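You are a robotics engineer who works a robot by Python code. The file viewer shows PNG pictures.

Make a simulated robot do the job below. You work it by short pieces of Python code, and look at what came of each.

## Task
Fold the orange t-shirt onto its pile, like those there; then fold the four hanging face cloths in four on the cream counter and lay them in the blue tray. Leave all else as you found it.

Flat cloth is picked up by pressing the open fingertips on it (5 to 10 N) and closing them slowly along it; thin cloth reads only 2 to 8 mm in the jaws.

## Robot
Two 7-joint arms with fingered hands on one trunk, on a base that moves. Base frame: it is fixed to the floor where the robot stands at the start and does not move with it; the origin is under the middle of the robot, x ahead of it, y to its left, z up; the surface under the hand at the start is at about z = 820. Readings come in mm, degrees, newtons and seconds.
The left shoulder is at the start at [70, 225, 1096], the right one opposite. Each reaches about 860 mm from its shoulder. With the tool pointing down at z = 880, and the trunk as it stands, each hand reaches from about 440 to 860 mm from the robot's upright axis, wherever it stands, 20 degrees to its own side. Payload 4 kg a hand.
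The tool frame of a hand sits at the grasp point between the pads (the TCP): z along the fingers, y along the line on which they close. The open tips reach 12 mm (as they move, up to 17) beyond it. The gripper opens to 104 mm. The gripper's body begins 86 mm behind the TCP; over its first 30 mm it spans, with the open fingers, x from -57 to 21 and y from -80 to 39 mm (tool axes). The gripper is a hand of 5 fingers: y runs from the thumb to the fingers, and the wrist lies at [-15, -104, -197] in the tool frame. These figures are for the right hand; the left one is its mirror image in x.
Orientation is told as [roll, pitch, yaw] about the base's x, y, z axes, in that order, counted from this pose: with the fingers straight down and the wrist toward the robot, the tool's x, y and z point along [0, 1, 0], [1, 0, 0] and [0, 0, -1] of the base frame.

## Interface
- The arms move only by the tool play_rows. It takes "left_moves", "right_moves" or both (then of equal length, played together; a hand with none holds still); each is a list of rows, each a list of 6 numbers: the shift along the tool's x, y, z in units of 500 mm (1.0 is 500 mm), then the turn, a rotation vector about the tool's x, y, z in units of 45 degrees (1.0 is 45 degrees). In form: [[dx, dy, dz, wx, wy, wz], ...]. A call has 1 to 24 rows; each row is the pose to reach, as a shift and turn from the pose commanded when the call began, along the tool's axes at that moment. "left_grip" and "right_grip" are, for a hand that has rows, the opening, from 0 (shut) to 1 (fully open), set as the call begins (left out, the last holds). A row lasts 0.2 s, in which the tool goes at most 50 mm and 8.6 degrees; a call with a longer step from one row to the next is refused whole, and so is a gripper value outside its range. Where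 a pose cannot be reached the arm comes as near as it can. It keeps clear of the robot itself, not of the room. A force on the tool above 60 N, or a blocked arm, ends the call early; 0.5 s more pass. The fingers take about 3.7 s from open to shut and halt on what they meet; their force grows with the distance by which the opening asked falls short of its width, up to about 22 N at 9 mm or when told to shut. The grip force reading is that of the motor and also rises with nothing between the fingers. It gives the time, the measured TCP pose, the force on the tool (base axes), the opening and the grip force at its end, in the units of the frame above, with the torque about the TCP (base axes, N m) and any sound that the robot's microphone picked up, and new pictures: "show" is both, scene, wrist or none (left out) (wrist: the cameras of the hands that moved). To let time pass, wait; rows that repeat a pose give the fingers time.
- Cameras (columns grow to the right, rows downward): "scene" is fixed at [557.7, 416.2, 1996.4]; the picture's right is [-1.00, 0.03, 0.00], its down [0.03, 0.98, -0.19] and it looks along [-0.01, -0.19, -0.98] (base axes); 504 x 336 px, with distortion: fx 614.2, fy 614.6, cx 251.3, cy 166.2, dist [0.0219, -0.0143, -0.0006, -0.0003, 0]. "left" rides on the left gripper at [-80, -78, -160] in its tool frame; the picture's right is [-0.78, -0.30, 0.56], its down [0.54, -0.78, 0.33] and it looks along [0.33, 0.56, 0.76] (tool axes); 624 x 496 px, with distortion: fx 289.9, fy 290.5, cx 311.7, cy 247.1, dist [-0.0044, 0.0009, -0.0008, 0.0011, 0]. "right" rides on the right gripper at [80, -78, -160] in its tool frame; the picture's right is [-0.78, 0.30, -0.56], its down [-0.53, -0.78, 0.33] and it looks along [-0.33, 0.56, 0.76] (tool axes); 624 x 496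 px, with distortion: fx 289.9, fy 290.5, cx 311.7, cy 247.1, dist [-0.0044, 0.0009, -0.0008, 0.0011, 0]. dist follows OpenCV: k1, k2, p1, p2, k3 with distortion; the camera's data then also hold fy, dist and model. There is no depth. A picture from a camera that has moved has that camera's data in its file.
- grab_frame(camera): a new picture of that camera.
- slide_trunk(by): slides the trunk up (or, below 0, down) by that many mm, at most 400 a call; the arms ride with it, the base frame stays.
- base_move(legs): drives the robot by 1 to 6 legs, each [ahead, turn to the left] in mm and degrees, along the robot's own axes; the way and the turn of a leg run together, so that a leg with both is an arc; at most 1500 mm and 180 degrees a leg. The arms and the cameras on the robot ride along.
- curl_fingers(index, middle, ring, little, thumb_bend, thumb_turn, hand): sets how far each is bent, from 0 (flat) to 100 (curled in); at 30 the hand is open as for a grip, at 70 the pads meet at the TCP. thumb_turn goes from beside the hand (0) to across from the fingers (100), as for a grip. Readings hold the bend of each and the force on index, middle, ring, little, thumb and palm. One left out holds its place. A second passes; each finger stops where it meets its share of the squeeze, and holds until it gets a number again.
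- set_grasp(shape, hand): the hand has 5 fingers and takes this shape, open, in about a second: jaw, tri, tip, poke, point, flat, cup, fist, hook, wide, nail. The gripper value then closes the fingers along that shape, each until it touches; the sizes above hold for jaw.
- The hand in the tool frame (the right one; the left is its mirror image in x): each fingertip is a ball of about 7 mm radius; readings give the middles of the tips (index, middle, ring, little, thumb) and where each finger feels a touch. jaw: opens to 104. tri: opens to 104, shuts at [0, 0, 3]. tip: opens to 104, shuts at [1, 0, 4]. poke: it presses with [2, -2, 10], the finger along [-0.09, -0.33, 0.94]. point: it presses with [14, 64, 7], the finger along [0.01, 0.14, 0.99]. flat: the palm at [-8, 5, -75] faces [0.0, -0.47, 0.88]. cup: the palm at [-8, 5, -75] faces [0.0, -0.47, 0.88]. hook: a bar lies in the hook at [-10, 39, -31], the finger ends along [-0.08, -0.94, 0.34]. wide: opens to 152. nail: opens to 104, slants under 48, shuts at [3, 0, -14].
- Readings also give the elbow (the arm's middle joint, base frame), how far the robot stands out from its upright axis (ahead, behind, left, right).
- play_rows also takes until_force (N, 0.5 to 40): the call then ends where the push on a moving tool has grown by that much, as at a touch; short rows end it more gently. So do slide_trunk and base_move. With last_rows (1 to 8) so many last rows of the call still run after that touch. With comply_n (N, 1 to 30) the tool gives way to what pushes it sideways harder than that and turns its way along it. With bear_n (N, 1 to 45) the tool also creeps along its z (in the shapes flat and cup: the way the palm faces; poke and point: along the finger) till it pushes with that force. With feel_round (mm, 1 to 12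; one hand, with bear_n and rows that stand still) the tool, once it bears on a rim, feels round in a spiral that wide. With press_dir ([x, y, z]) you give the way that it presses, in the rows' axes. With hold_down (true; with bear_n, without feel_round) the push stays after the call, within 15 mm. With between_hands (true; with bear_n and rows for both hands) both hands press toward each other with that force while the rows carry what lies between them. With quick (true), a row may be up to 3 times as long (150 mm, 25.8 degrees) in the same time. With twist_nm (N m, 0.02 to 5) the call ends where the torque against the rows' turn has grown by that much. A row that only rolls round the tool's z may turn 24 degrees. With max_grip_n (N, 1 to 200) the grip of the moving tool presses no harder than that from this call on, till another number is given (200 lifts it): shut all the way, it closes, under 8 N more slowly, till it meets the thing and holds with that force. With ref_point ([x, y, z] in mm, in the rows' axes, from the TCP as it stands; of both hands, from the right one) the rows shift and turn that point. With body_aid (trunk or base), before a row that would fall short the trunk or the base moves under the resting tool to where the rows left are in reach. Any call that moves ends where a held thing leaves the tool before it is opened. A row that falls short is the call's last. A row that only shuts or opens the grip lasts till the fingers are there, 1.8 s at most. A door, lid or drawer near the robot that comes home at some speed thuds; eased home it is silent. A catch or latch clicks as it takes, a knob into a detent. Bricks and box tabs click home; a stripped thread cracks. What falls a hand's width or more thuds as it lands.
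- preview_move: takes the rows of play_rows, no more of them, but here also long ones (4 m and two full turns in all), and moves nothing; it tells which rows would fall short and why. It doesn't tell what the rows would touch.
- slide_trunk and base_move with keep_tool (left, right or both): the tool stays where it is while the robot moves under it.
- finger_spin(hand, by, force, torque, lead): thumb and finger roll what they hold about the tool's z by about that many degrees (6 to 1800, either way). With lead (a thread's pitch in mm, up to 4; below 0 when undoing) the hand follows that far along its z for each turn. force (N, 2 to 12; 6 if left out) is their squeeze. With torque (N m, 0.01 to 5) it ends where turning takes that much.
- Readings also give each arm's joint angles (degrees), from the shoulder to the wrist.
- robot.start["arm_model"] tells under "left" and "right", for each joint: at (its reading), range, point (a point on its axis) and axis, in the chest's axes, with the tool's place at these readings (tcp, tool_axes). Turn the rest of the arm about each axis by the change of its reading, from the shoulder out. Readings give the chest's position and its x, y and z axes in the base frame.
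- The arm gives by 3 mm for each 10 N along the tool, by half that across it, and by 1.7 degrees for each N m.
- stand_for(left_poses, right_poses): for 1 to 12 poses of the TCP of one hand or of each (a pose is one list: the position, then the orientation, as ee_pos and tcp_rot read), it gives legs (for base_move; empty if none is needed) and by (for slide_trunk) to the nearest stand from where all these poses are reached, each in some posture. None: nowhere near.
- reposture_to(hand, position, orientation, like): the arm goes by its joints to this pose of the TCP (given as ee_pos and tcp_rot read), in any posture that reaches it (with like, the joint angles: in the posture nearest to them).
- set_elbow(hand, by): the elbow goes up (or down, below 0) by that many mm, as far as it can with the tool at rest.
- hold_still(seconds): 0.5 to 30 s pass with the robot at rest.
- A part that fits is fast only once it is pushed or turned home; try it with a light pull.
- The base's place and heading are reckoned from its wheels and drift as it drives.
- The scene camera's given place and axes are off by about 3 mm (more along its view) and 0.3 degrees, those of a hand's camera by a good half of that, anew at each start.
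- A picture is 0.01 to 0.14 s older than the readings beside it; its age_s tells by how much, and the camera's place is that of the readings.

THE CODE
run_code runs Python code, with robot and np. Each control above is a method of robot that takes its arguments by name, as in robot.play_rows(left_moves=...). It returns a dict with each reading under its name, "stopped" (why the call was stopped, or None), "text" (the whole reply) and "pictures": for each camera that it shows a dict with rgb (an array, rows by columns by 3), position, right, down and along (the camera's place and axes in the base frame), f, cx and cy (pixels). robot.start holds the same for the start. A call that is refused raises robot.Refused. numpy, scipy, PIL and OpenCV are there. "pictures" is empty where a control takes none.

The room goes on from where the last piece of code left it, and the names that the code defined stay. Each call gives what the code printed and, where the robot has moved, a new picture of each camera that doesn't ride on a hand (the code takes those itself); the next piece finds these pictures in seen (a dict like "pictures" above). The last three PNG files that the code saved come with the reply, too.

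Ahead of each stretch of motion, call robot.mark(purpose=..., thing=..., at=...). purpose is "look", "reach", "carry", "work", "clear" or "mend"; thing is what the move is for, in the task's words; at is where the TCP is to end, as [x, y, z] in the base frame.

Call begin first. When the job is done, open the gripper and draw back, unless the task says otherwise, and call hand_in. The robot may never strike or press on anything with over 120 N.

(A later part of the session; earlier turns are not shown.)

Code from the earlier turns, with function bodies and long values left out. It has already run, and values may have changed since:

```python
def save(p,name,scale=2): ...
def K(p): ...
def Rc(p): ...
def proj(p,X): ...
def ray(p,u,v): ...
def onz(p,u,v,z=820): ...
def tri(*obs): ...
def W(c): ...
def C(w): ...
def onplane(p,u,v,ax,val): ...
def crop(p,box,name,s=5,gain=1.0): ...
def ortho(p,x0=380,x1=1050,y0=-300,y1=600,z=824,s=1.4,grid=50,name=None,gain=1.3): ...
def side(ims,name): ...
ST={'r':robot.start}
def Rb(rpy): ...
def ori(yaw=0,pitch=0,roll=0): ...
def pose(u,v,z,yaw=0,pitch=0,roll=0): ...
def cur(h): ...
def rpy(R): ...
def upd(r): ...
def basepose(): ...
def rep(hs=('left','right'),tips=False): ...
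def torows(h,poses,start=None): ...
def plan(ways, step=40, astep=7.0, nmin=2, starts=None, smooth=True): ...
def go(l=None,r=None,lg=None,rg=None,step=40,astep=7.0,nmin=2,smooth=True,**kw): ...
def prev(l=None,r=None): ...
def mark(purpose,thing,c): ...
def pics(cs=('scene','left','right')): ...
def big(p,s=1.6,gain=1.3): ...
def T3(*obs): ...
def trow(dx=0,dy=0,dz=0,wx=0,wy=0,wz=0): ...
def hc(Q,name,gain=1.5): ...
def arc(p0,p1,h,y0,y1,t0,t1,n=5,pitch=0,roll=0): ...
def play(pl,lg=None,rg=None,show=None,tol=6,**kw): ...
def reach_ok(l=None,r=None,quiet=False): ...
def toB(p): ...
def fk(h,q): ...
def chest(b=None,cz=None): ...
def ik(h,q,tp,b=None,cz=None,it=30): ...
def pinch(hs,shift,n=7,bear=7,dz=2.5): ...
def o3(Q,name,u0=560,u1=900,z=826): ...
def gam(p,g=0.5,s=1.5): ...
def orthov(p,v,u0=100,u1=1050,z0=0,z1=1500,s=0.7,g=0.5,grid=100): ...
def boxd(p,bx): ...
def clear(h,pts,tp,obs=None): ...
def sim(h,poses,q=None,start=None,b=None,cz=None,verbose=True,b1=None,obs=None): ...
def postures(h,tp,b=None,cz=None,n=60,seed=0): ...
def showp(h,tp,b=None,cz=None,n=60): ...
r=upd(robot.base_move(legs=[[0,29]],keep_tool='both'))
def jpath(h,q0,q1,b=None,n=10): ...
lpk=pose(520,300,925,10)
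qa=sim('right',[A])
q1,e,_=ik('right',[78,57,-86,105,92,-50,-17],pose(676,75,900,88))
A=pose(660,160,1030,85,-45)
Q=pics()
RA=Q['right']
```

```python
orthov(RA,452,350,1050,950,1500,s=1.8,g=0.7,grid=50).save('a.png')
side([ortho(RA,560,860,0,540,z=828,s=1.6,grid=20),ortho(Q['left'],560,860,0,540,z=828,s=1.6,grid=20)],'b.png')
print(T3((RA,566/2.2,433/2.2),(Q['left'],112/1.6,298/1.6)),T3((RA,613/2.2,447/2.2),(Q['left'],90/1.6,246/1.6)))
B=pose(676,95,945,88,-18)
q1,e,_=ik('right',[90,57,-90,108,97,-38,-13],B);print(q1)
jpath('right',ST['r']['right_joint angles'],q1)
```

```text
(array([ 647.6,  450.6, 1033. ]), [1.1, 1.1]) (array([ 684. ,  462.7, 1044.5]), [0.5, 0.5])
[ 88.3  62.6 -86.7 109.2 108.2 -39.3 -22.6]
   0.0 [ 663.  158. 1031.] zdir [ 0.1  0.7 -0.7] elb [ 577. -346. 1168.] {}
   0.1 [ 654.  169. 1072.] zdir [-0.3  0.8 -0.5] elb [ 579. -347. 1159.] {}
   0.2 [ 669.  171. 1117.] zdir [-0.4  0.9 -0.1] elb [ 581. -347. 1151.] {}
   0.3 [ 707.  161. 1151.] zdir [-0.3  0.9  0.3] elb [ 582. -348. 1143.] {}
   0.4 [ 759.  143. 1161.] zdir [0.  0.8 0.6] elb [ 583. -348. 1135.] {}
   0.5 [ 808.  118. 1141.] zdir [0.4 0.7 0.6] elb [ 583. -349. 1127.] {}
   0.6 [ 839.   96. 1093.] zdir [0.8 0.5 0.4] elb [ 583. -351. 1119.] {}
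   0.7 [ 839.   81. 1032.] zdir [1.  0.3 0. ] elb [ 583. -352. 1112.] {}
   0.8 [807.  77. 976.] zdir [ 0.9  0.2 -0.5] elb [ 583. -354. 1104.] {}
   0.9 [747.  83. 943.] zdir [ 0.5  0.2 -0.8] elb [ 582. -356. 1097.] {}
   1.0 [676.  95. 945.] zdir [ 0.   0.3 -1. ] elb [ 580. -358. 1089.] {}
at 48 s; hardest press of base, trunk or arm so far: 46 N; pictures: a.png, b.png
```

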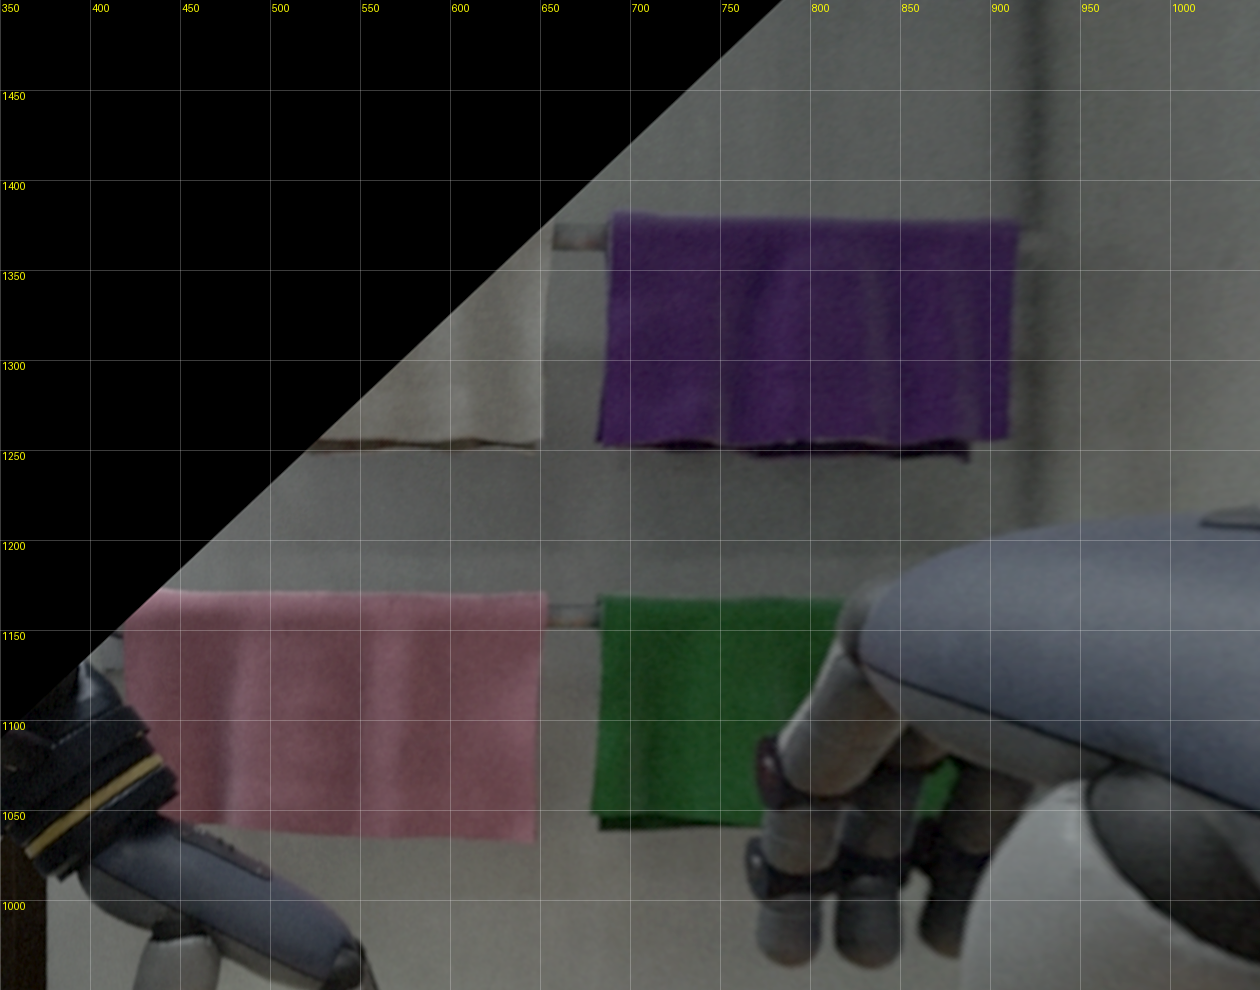

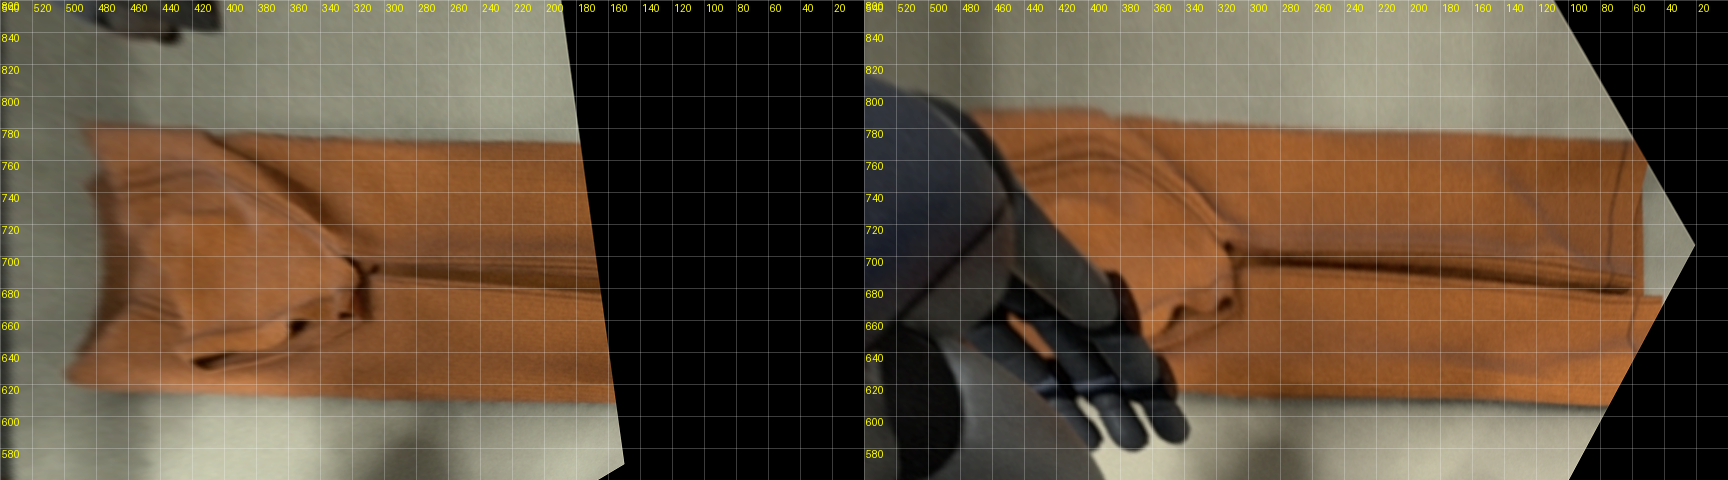

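```python
def repost(h,tp,like):
    b=toB(tp);return upd(robot.reposture_to(hand=h,position=b[:3],orientation=b[3:],like=[float(x) for x in like]))
mark('reach','orange t-shirt',B)
r=repost('right',B,q1);rep(('right',))
if not r['stopped']:
    go(r=pose(676,76,862,88,-2))
rep(('right',));Q=pics();big(Q['right'],1.6).save('a.png')
side([ortho(Q['right'],560,860,0,300,z=826,s=2.5,grid=20),ortho(Q['left'],560,860,0,300,z=826,s=2.5,grid=20)],'b.png')
```

```text
t 53.7 stopped: None base [134.  -15.4  27.3] chest z 1095.4
  right [676.4  95.  944.7] rpy [ -0.1 -18.1  88. ] F [ 0.6  0.7 -1. ] w 35.4 ff [0.0, 0.1, 0.0, 0.0, 0.0, 0.1] elb [ 578.5 -357.2 1083. ] q [85, 62, -83, 109, 107, -40, -22]
t 55.0 stopped: None base [134.  -15.4  27.3] chest z 1095.4
  right [675.3  75.7 861.9] rpy [ 0.2 -1.9 87.9] F [1.  0.9 0.6] w 35.4 ff [0.1, 0.0, 0.1, 0.0, 0.1, 0.0] elb [ 592.3 -331.2 1074. ] q [84, 57, -89, 106, 96, -49, -16]
at 55 s; hardest press of base, trunk or arm so far: 46 N; pictures: scene, a.png, b.png
```

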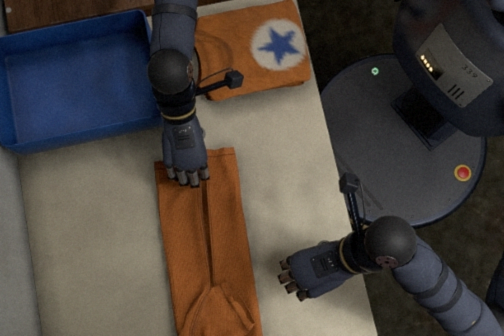

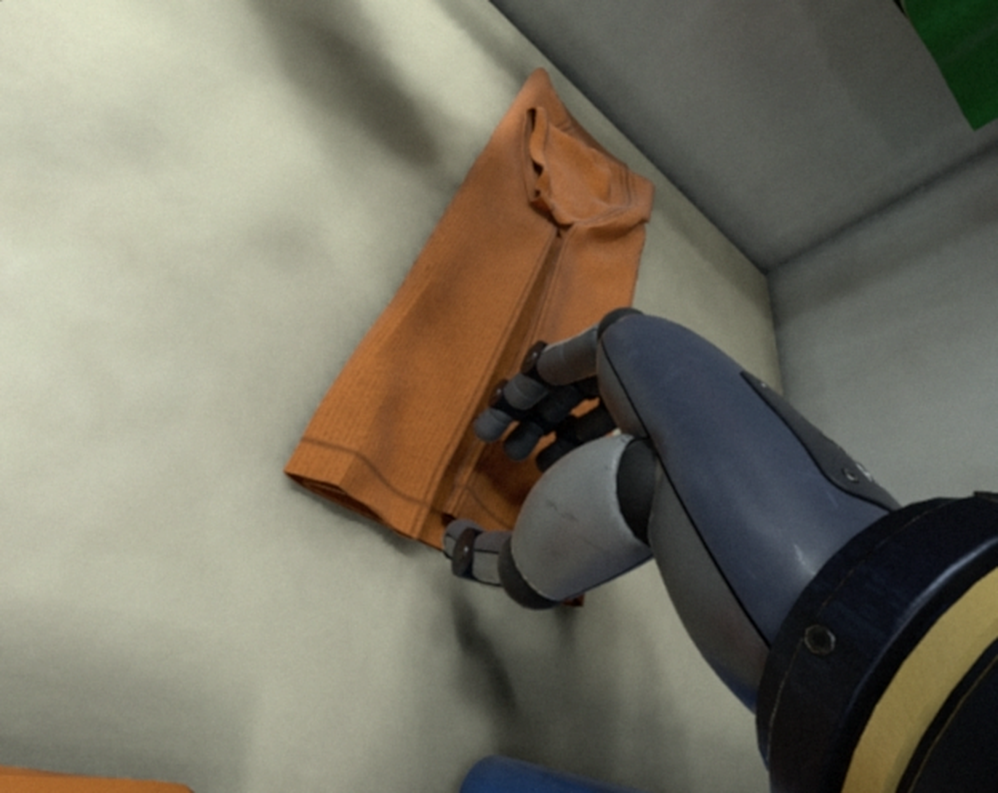

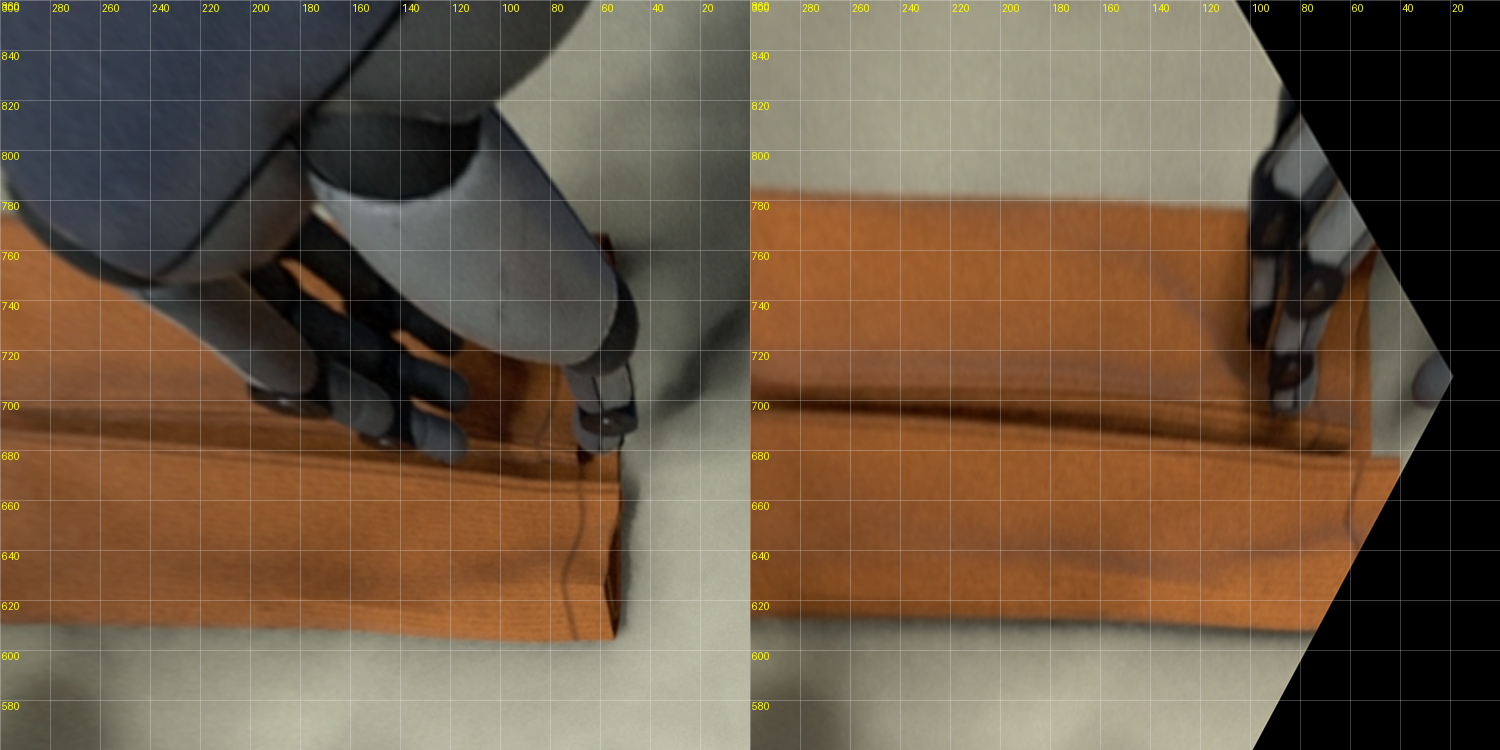

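```python
rp=pose(672,77,838,88,-1)
mark('work','orange t-shirt',rp)
go(r=rp,nmin=3)
pinch(('right',),14,n=8,bear=8)
rep(('right',),tips=True);Q=pics();big(Q['right'],1.6).save('a.png');hc({'right':Q['right']},'b.png')
```

```text
pressed {'right': np.float64(6.0)} {'right': array([672.4,  77.7, 833.3])}
t 59.6 stopped: None base [134.  -15.4  27.3] chest z 1095.4
  right [672.9  91.8 834.2] rpy [-0.4 -1.4 87.9] F [-0.   0.3  8.6] w 0.0 ff [0.0, 0.0, 0.0, 0.0, 0.1, 0.0] elb [ 598.3 -315.1 1062. ] q [81, 54, -90, 104, 91, -47, -14]
    tips [[669.0, 96.9, 829.5], [684.6, 97.2, 830.7], [701.0, 91.1, 834.3], [715.7, 92.5, 846.8], [673.9, 83.3, 830.0]]
at 60 s; hardest press of base, trunk or arm so far: 46 N; pictures: scene, a.png, b.png
```

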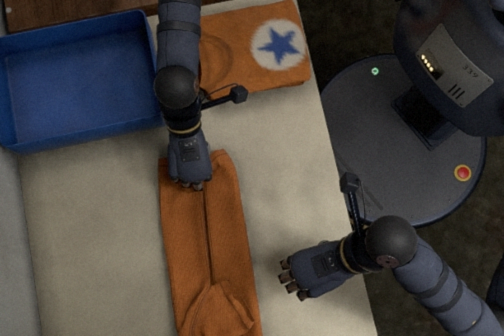

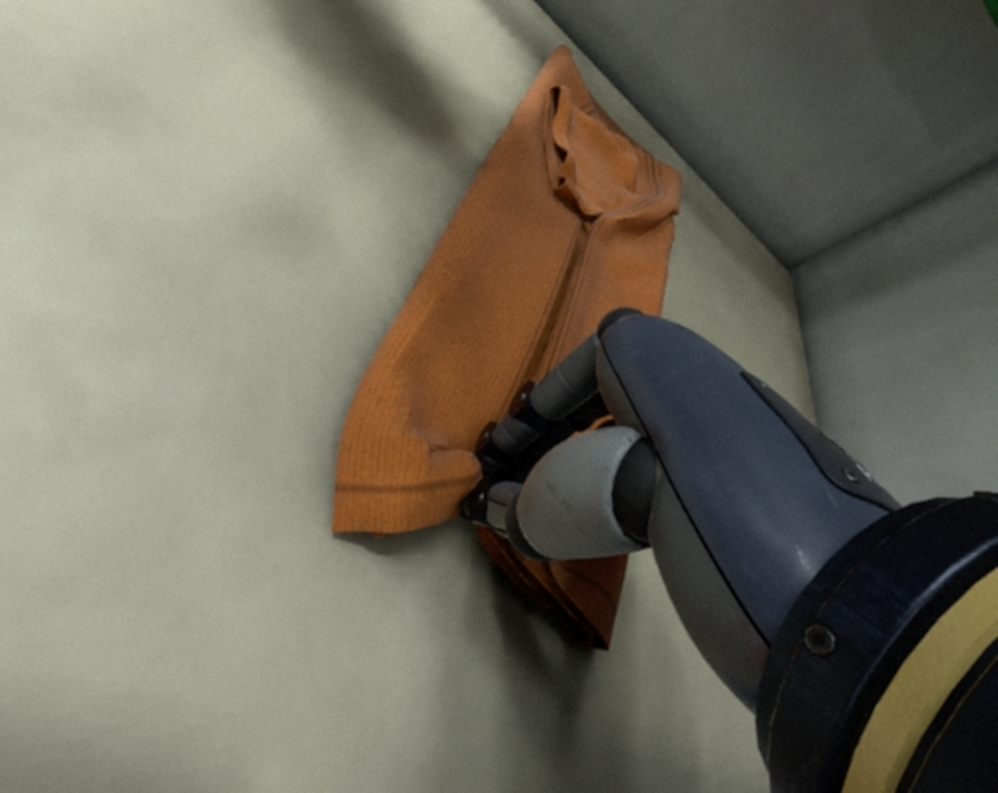

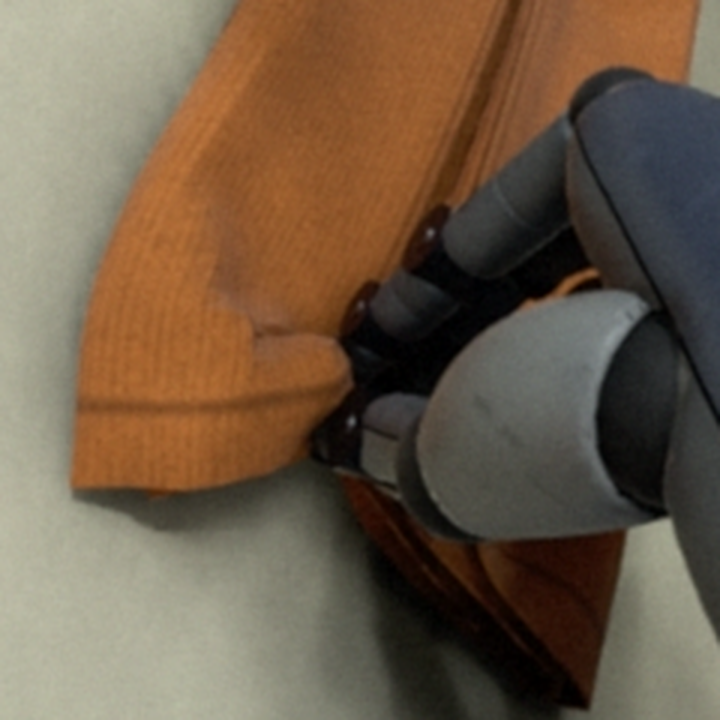

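```python
rw=[pose(673,92,880,88,-2),pose(679,120,1005,88,-5)]
mark('work','orange t-shirt',rw[-1])
go(r=rw,step=22)
rep(('right',));Q=pics();side([big(Q['left'],1.4),big(Q['right'],1.4)],'a.png')
side([ortho(Q['left'],560,860,100,540,z=828,s=1.8,grid=20),ortho(Q['right'],560,860,100,540,z=828,s=1.8,grid=20)],'b.png')
```

```text
t 61.9 stopped: None base [134.  -15.4  27.3] chest z 1093.8
  right [ 679.5  120.5 1001.6] rpy [ 0.2 -4.7 88.4] F [-0.3 -0.5 -1.3] w 0.0 ff [0.0, 0.0, 0.0, 0.0, 0.1, 0.1] elb [ 608.9 -290.5 1118. ] q [95, 50, -80, 99, 104, -62, -12]
at 62 s; hardest press of base, trunk or arm so far: 46 N; pictures: scene, a.png, b.png
```

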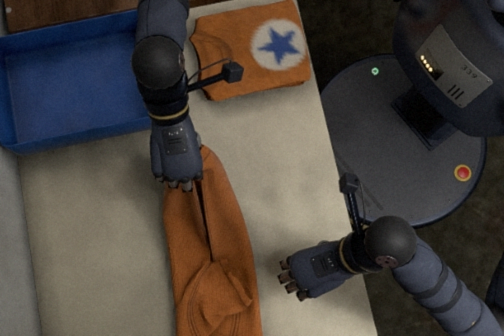

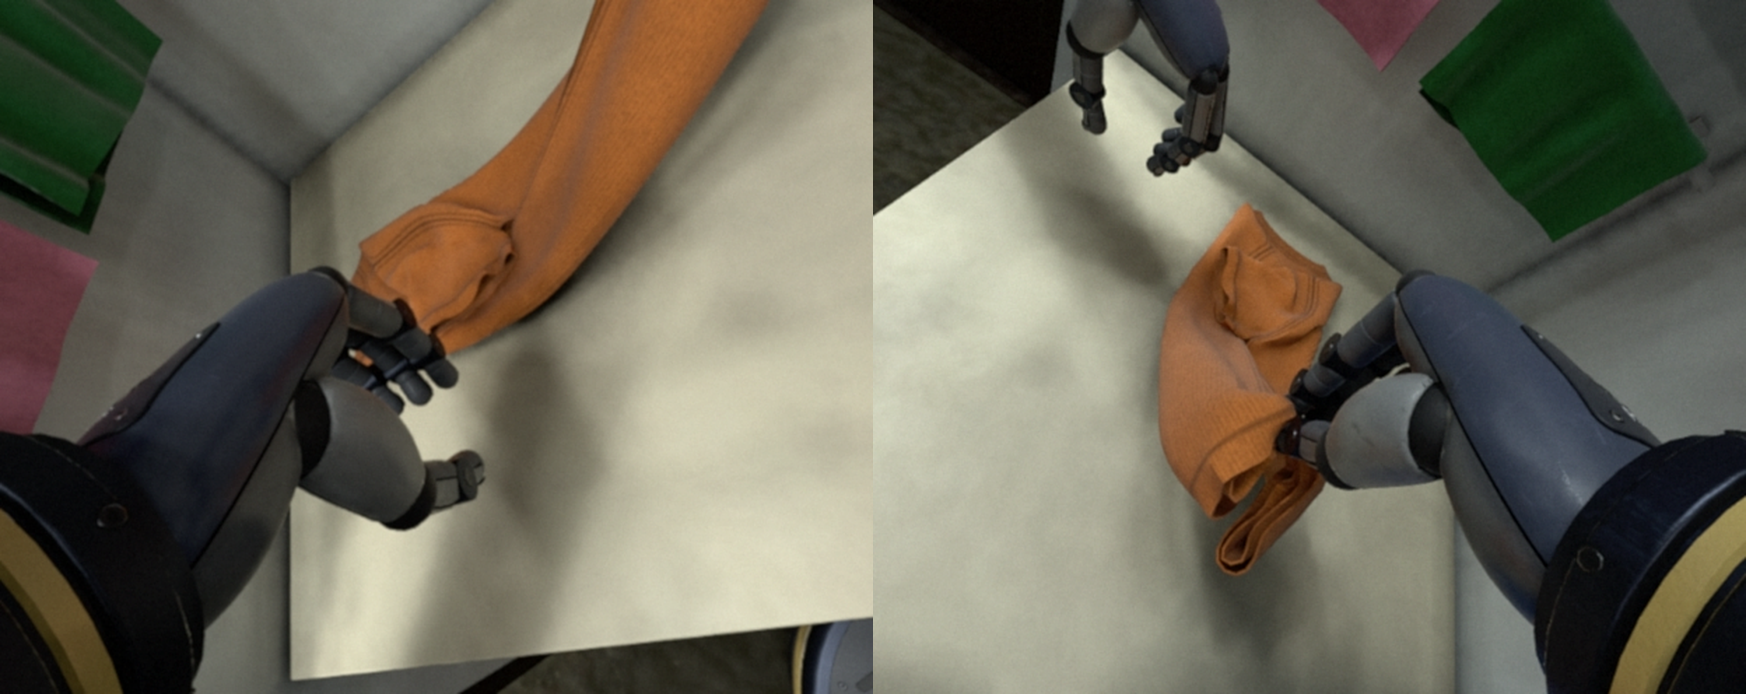

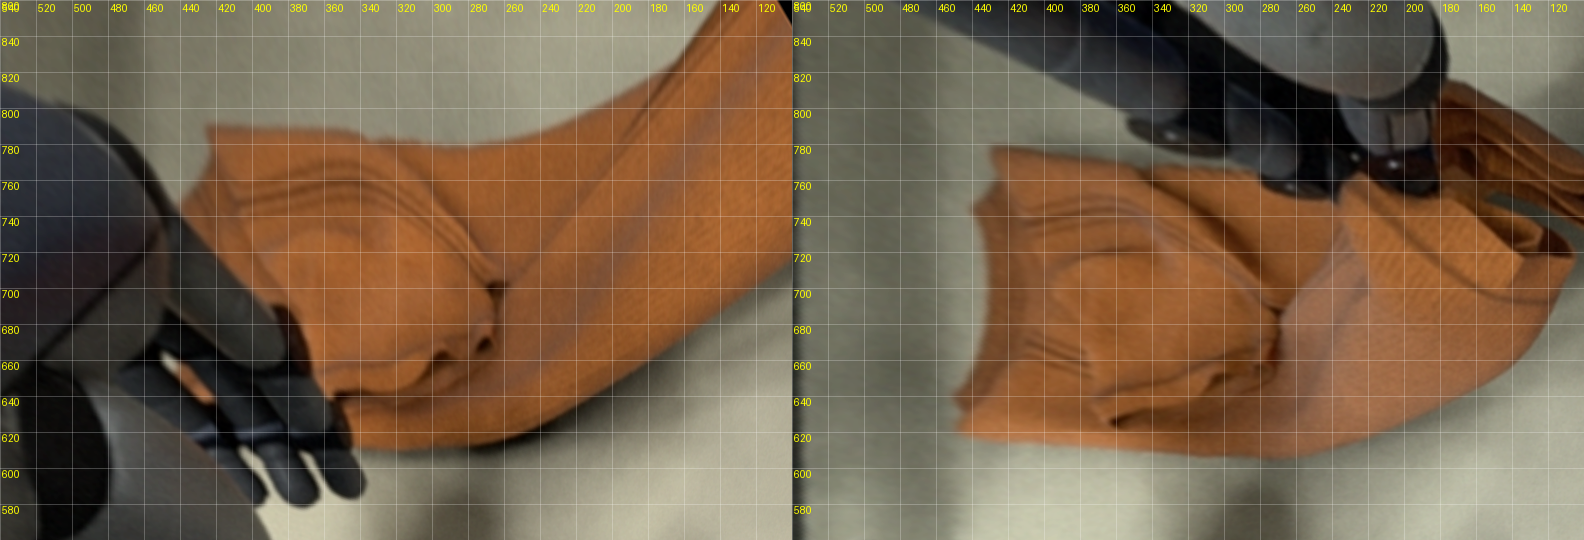

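```python
rw=[pose(682,225,985,88,-5),pose(685,335,930,88,-8),pose(686,398,862,88,-10)]
sim('right',rw)
if reach_ok(r=rw):
    mark('work','orange t-shirt',rw[-1])
    go(r=rw,step=24)
rep(('right',));Q=pics();side([big(Q['left'],1.4),big(Q['right'],1.4)],'a.png')
side([ortho(Q['left'],560,860,150,540,z=832,s=1.6,grid=20),ortho(Q['right'],560,860,150,540,z=832,s=1.6,grid=20),ortho(Q['scene'],560,860,150,420,z=832,s=1.6,grid=20)],'b.png')
```

```text
r [682. 225. 985.] err 0 q [95, 33, -83, 87, 98, -58, -7] elb [ 629. -196. 1119.] wr [ 692.  103. 1172.] near {}
  r [685. 335. 930.] err 0 q [89, 16, -85, 68, 95, -50, -11] elb [ 618.  -97. 1089.] wr [ 695.  204. 1111.] near {}
  r [686. 398. 862.] err 0 q [82, 3, -84, 49, 96, -44, -21] elb [ 589.  -31. 1049.] wr [ 696.  260. 1038.] near {}
t 65.5 stopped: None base [134.  -15.4  27.3] chest z 1095.0
  right [686.3 398.2 860.9] rpy [ 0.2 -9.9 88. ] F [ 0.3 -0.7 -0.1] w 0.0 ff [0.0, 0.1, 0.0, 0.1, 0.0, 0.1] elb [ 585.2  -29.1 1046. ] q [81, 3, -83, 48, 95, -44, -22]
at 65 s; hardest press of base, trunk or arm so far: 46 N; pictures: scene, a.png, b.png
```

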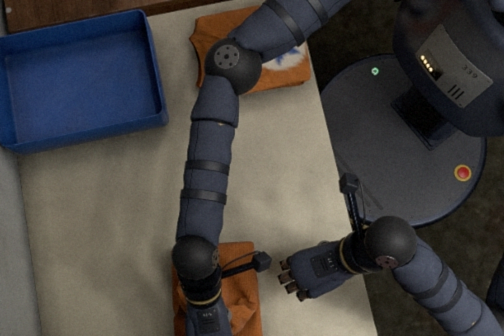

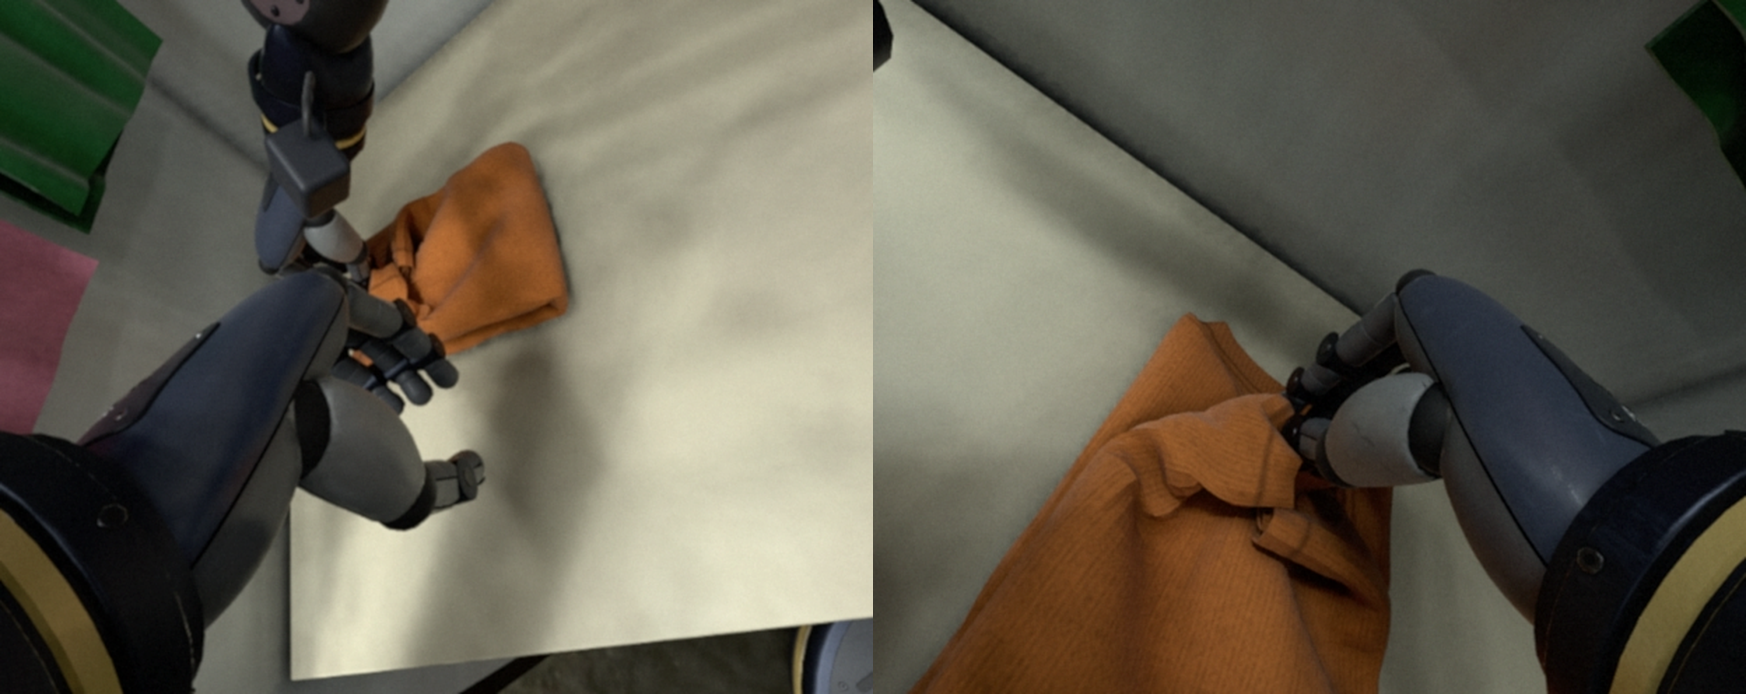

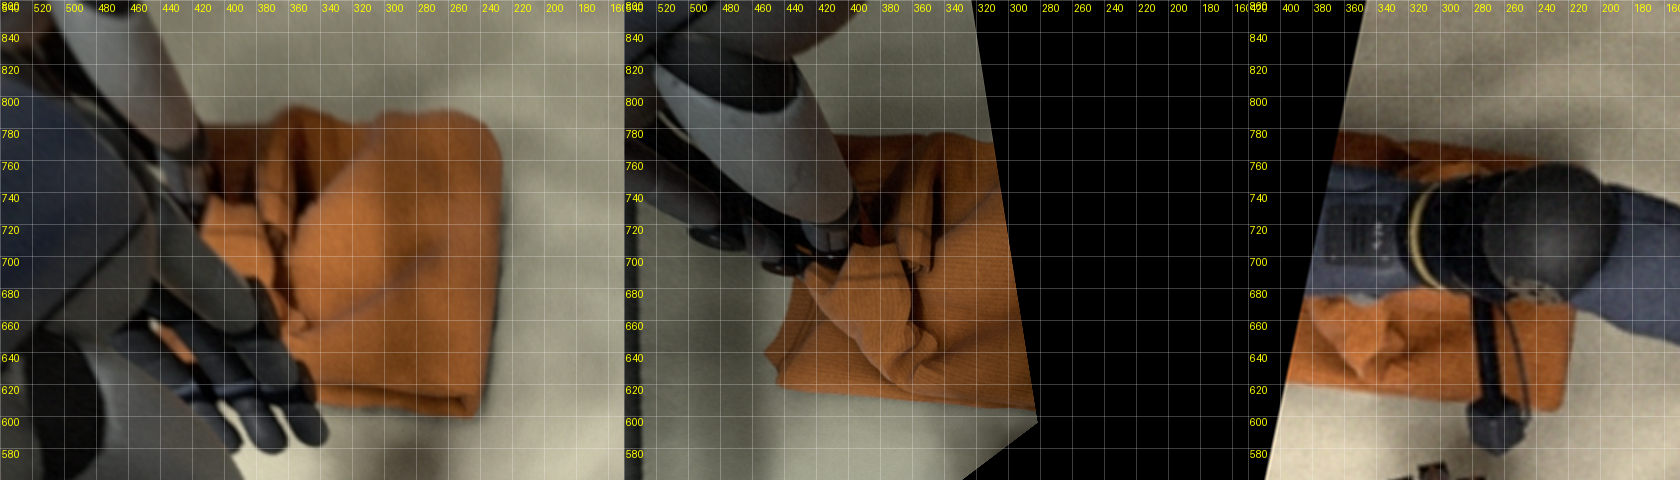

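```python
go(r=pose(686,402,851,88,-10),nmin=2)
mark('clear','orange t-shirt',[688,460,880])
go(r=pose(686,418,851,88,-10),rg=0.3,nmin=6)
rw=[pose(688,458,850,88,-14),pose(688,468,875,88,-18)]
sim('right',rw)
if reach_ok(r=rw): go(r=rw,step=14)
rep(('right',));Q=pics();side([big(Q['left'],1.4),big(Q['right'],1.4,1.8)],'a.png')
side([ortho(Q['left'],560,860,150,540,z=832,s=1.6,grid=20),ortho(Q['right'],560,860,150,540,z=832,s=1.6,grid=20),ortho(Q['scene'],560,860,150,420,z=832,s=1.6,grid=20)],'b.png')
```

```text
r [688. 458. 850.] err 0 q [80, -15, -74, 19, 102, -43, -43] elb [ 528.   50. 1044.] wr [ 698.  308. 1016.] near {'cloths': 44}
  r [688. 468. 875.] err 0 q [80, -13, -73, 23, 102, -41, -42] elb [ 536.   42. 1047.] wr [ 697.  307. 1030.] near {'cloths': 26}
t 69.9 stopped: None base [134.  -15.4  27.3] chest z 1095.0
  right [688.2 467.9 874.7] rpy [ -0.1 -18.   88.2] F [ 0.7  0.3 -1. ] w 33.3 ff [0.0, 0.0, 0.1, 0.0, 0.0, 0.0] elb [ 530.7   45.8 1047. ] q [80, -14, -72, 21, 101, -42, -43]
at 70 s; hardest press of base, trunk or arm so far: 46 N; pictures: scene, a.png, b.png
```

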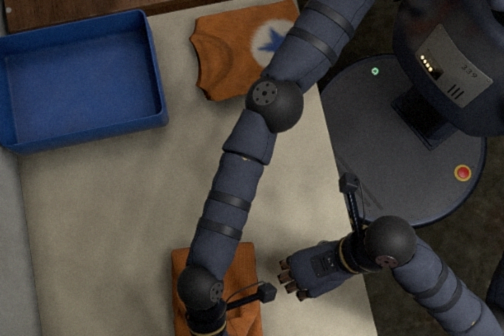

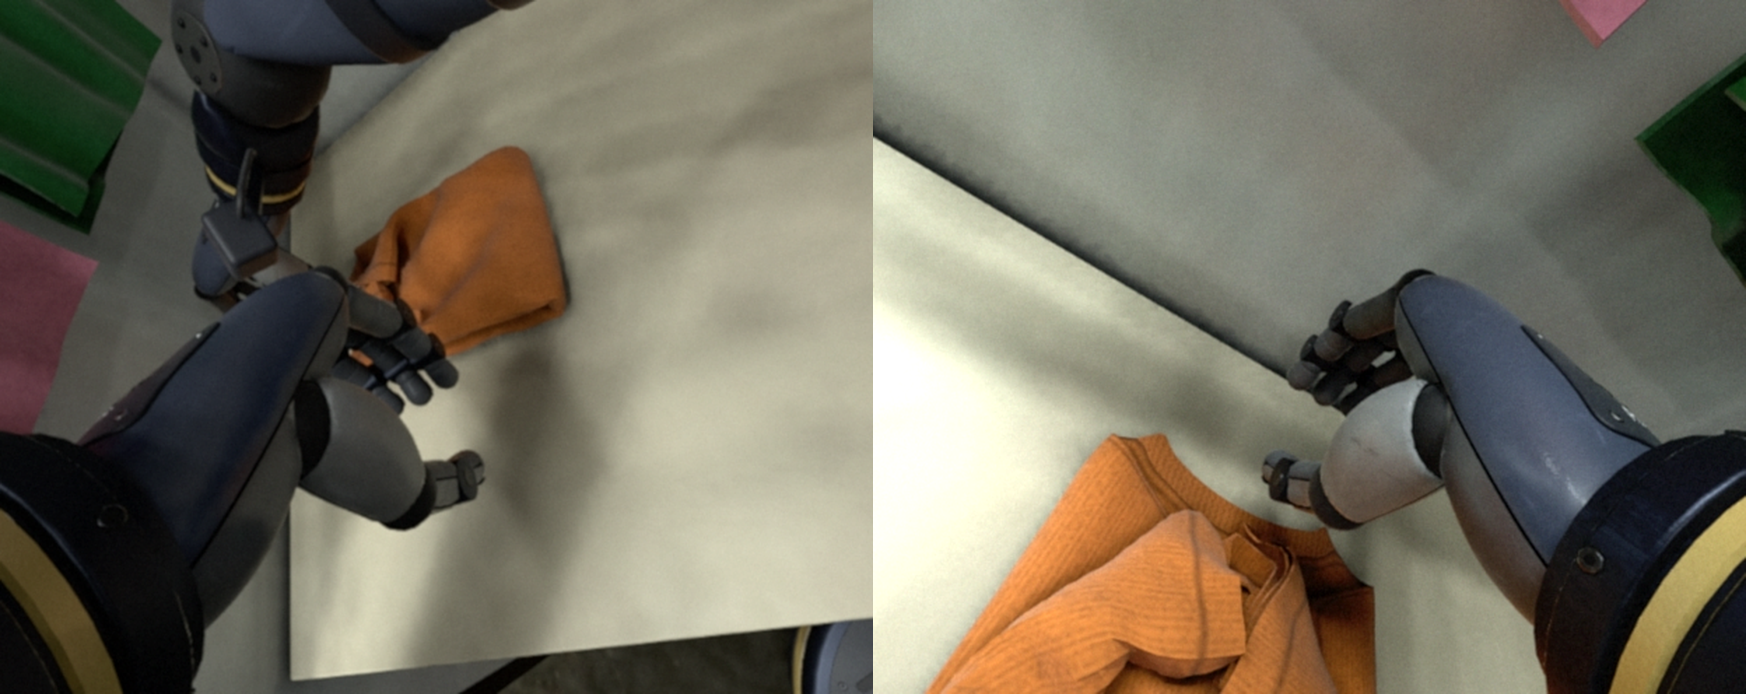

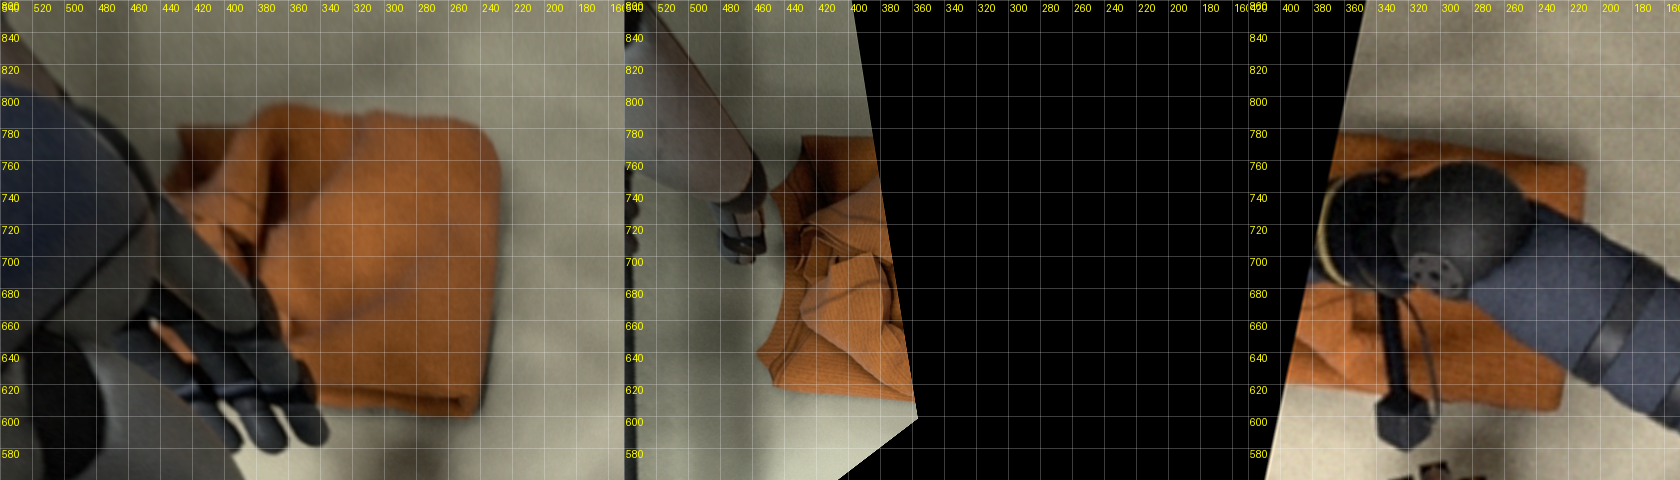

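```python
mark('mend','orange t-shirt',[700,320,905])
go(r=[pose(690,440,905,88,-15),pose(715,325,905,88,-5)],step=35)
rep(('right',));Q=pics();side([big(Q['left'],1.4),big(Q['right'],1.4,1.6)],'a.png')
side([ortho(Q['left'],580,820,200,480,z=840,s=2.2,grid=20),ortho(Q['right'],580,820,200,480,z=840,s=2.2,grid=20,gain=1.6),ortho(Q['scene'],580,820,200,420,z=840,s=2.2,grid=20)],'b.png')
crop(Q['right'],(170,130,400,400),'c.png',4,1.7)
```

```text
t 71.5 stopped: None base [134.  -15.4  27.3] chest z 1093.8
  right [714.9 325.1 904.4] rpy [ 0.2 -5.2 87.7] F [ 0.7  1.7 -0.7] w 33.3 ff [0.0, 0.0, 0.1, 0.1, 0.1, 0.0] elb [ 613.3  -87.1 1081. ] q [87, 14, -85, 59, 99, -52, -19]
at 71 s; hardest press of base, trunk or arm so far: 46 N; pictures: scene, a.png, b.png, c.png
```

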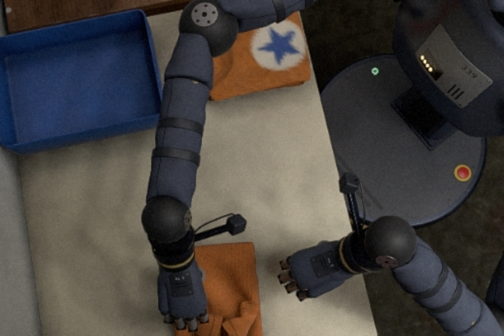

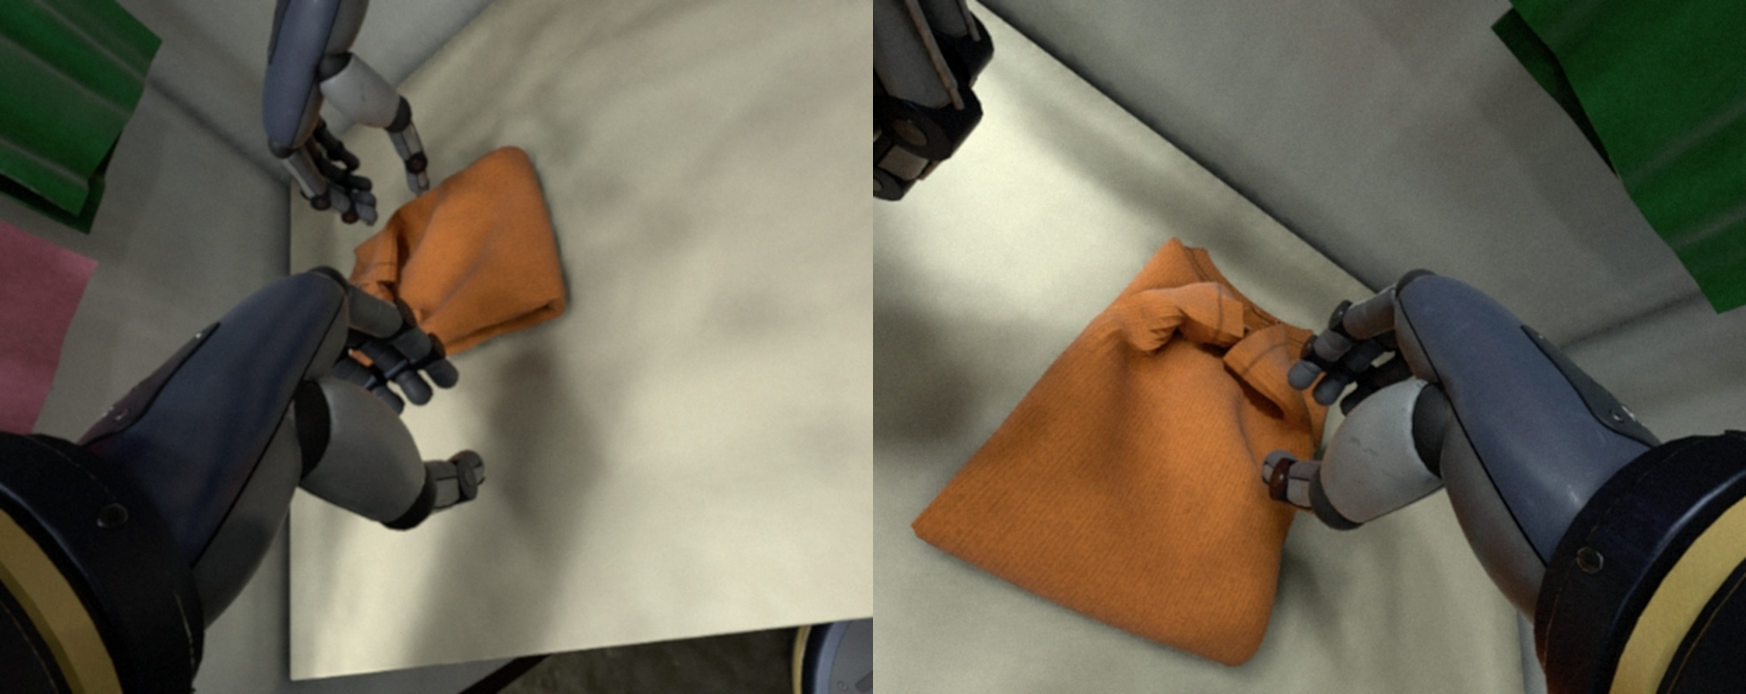

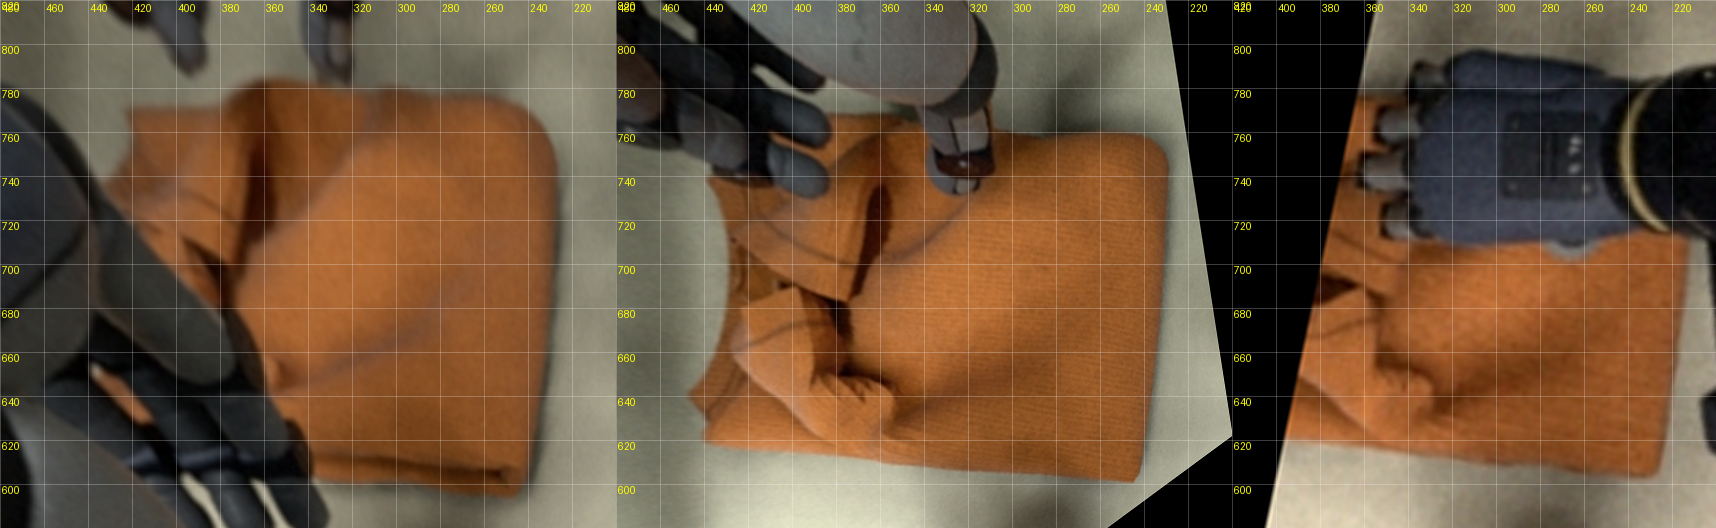

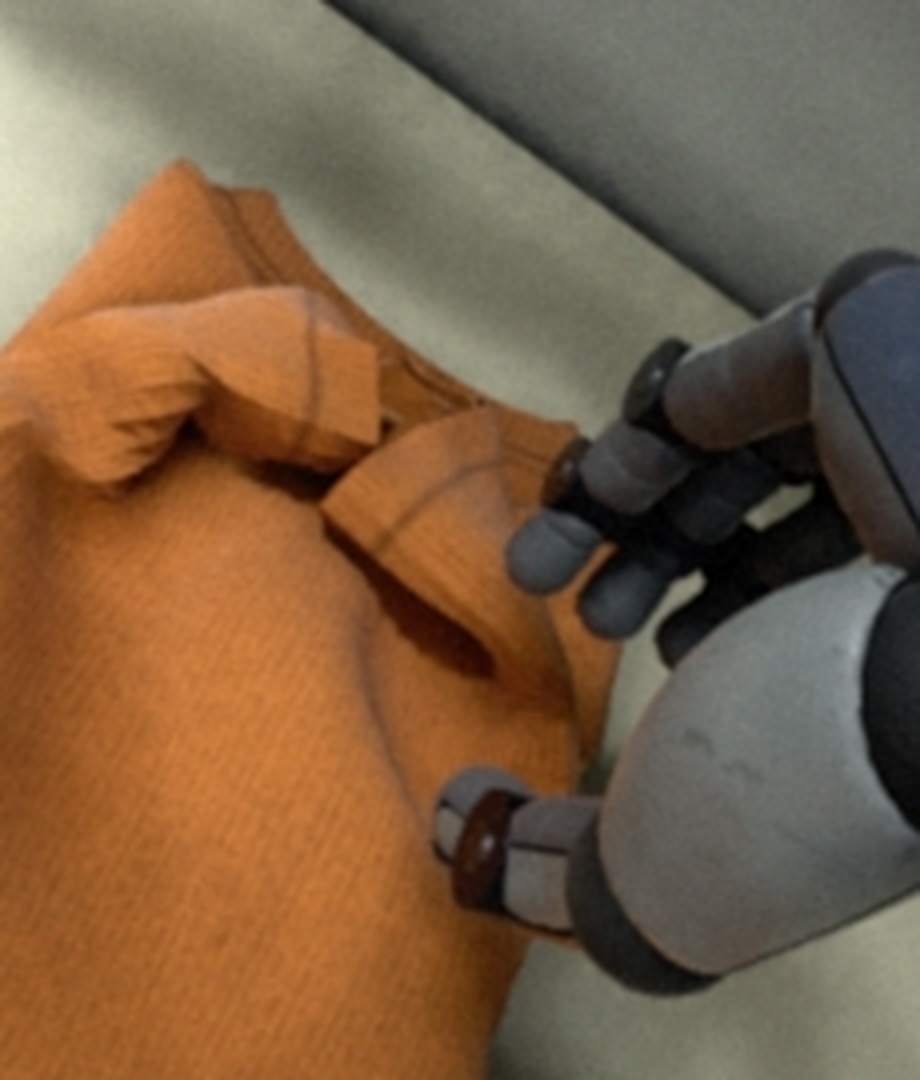

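```python
def tpose(h,k,pt,yaw,pitch=0,roll=0):
    R=ori(yaw,pitch,roll);return (np.array(pt,float)-R@np.array(ST['r'][h+'_fingertips'][k]),R)
rw=[tpose('right',4,(700,343,862),58,-22),tpose('right',4,(703,350,841),55,-22),tpose('right',4,(728,385,840),55,-22),tpose('right',4,(757,420,841),55,-22),tpose('right',4,(762,428,870),60,-22)]
sim('right',rw)
if reach_ok(r=rw):
    mark('mend','orange t-shirt',rw[-1])
    go(r=rw,step=16,astep=7)
rep(('right',));Q=pics();side([big(Q['left'],1.4),big(Q['right'],1.4,1.6)],'a.png')
```

```text
r [711. 360. 873.] err 0 q [82, 16, -92, 79, 37, -40, 57] elb [ 617. -101. 1050.] wr [ 633.  207. 1017.] near {}
  r [715. 367. 852.] err 0 q [80, 14, -92, 76, 32, -41, 61] elb [ 611.  -90. 1035.] wr [629. 218. 996.] near {}
  r [740. 402. 851.] err 0 q [81, 6, -93, 61, 39, -35, 54] elb [ 596.  -49. 1040.] wr [654. 253. 995.] near {}
  r [769. 437. 852.] err 0 q [82, -4, -94, 40, 55, -27, 38] elb [ 567.    4. 1044.] wr [683. 288. 996.] near {}
  r [772. 446. 881.] err 0 q [83, -6, -91, 34, 72, -26, 17] elb [ 562.   13. 1056.] wr [ 699.  290. 1025.] near {'cloths': 39}
t 74.9 stopped: None base [134.  -15.4  27.3] chest z 1093.9
  right [771.6 445.8 881.3] rpy [ -0.3 -21.8  60.4] F [-2.   1.  -0.1] w 31.6 ff [0.1, 0.1, 0.0, 0.0, 0.1, 0.1] elb [ 558.7   15.3 1053. ] q [83, -6, -88, 33, 71, -27, 14]
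at 75 s; hardest press of base, trunk or arm so far: 46 N; pictures: scene, a.png
```

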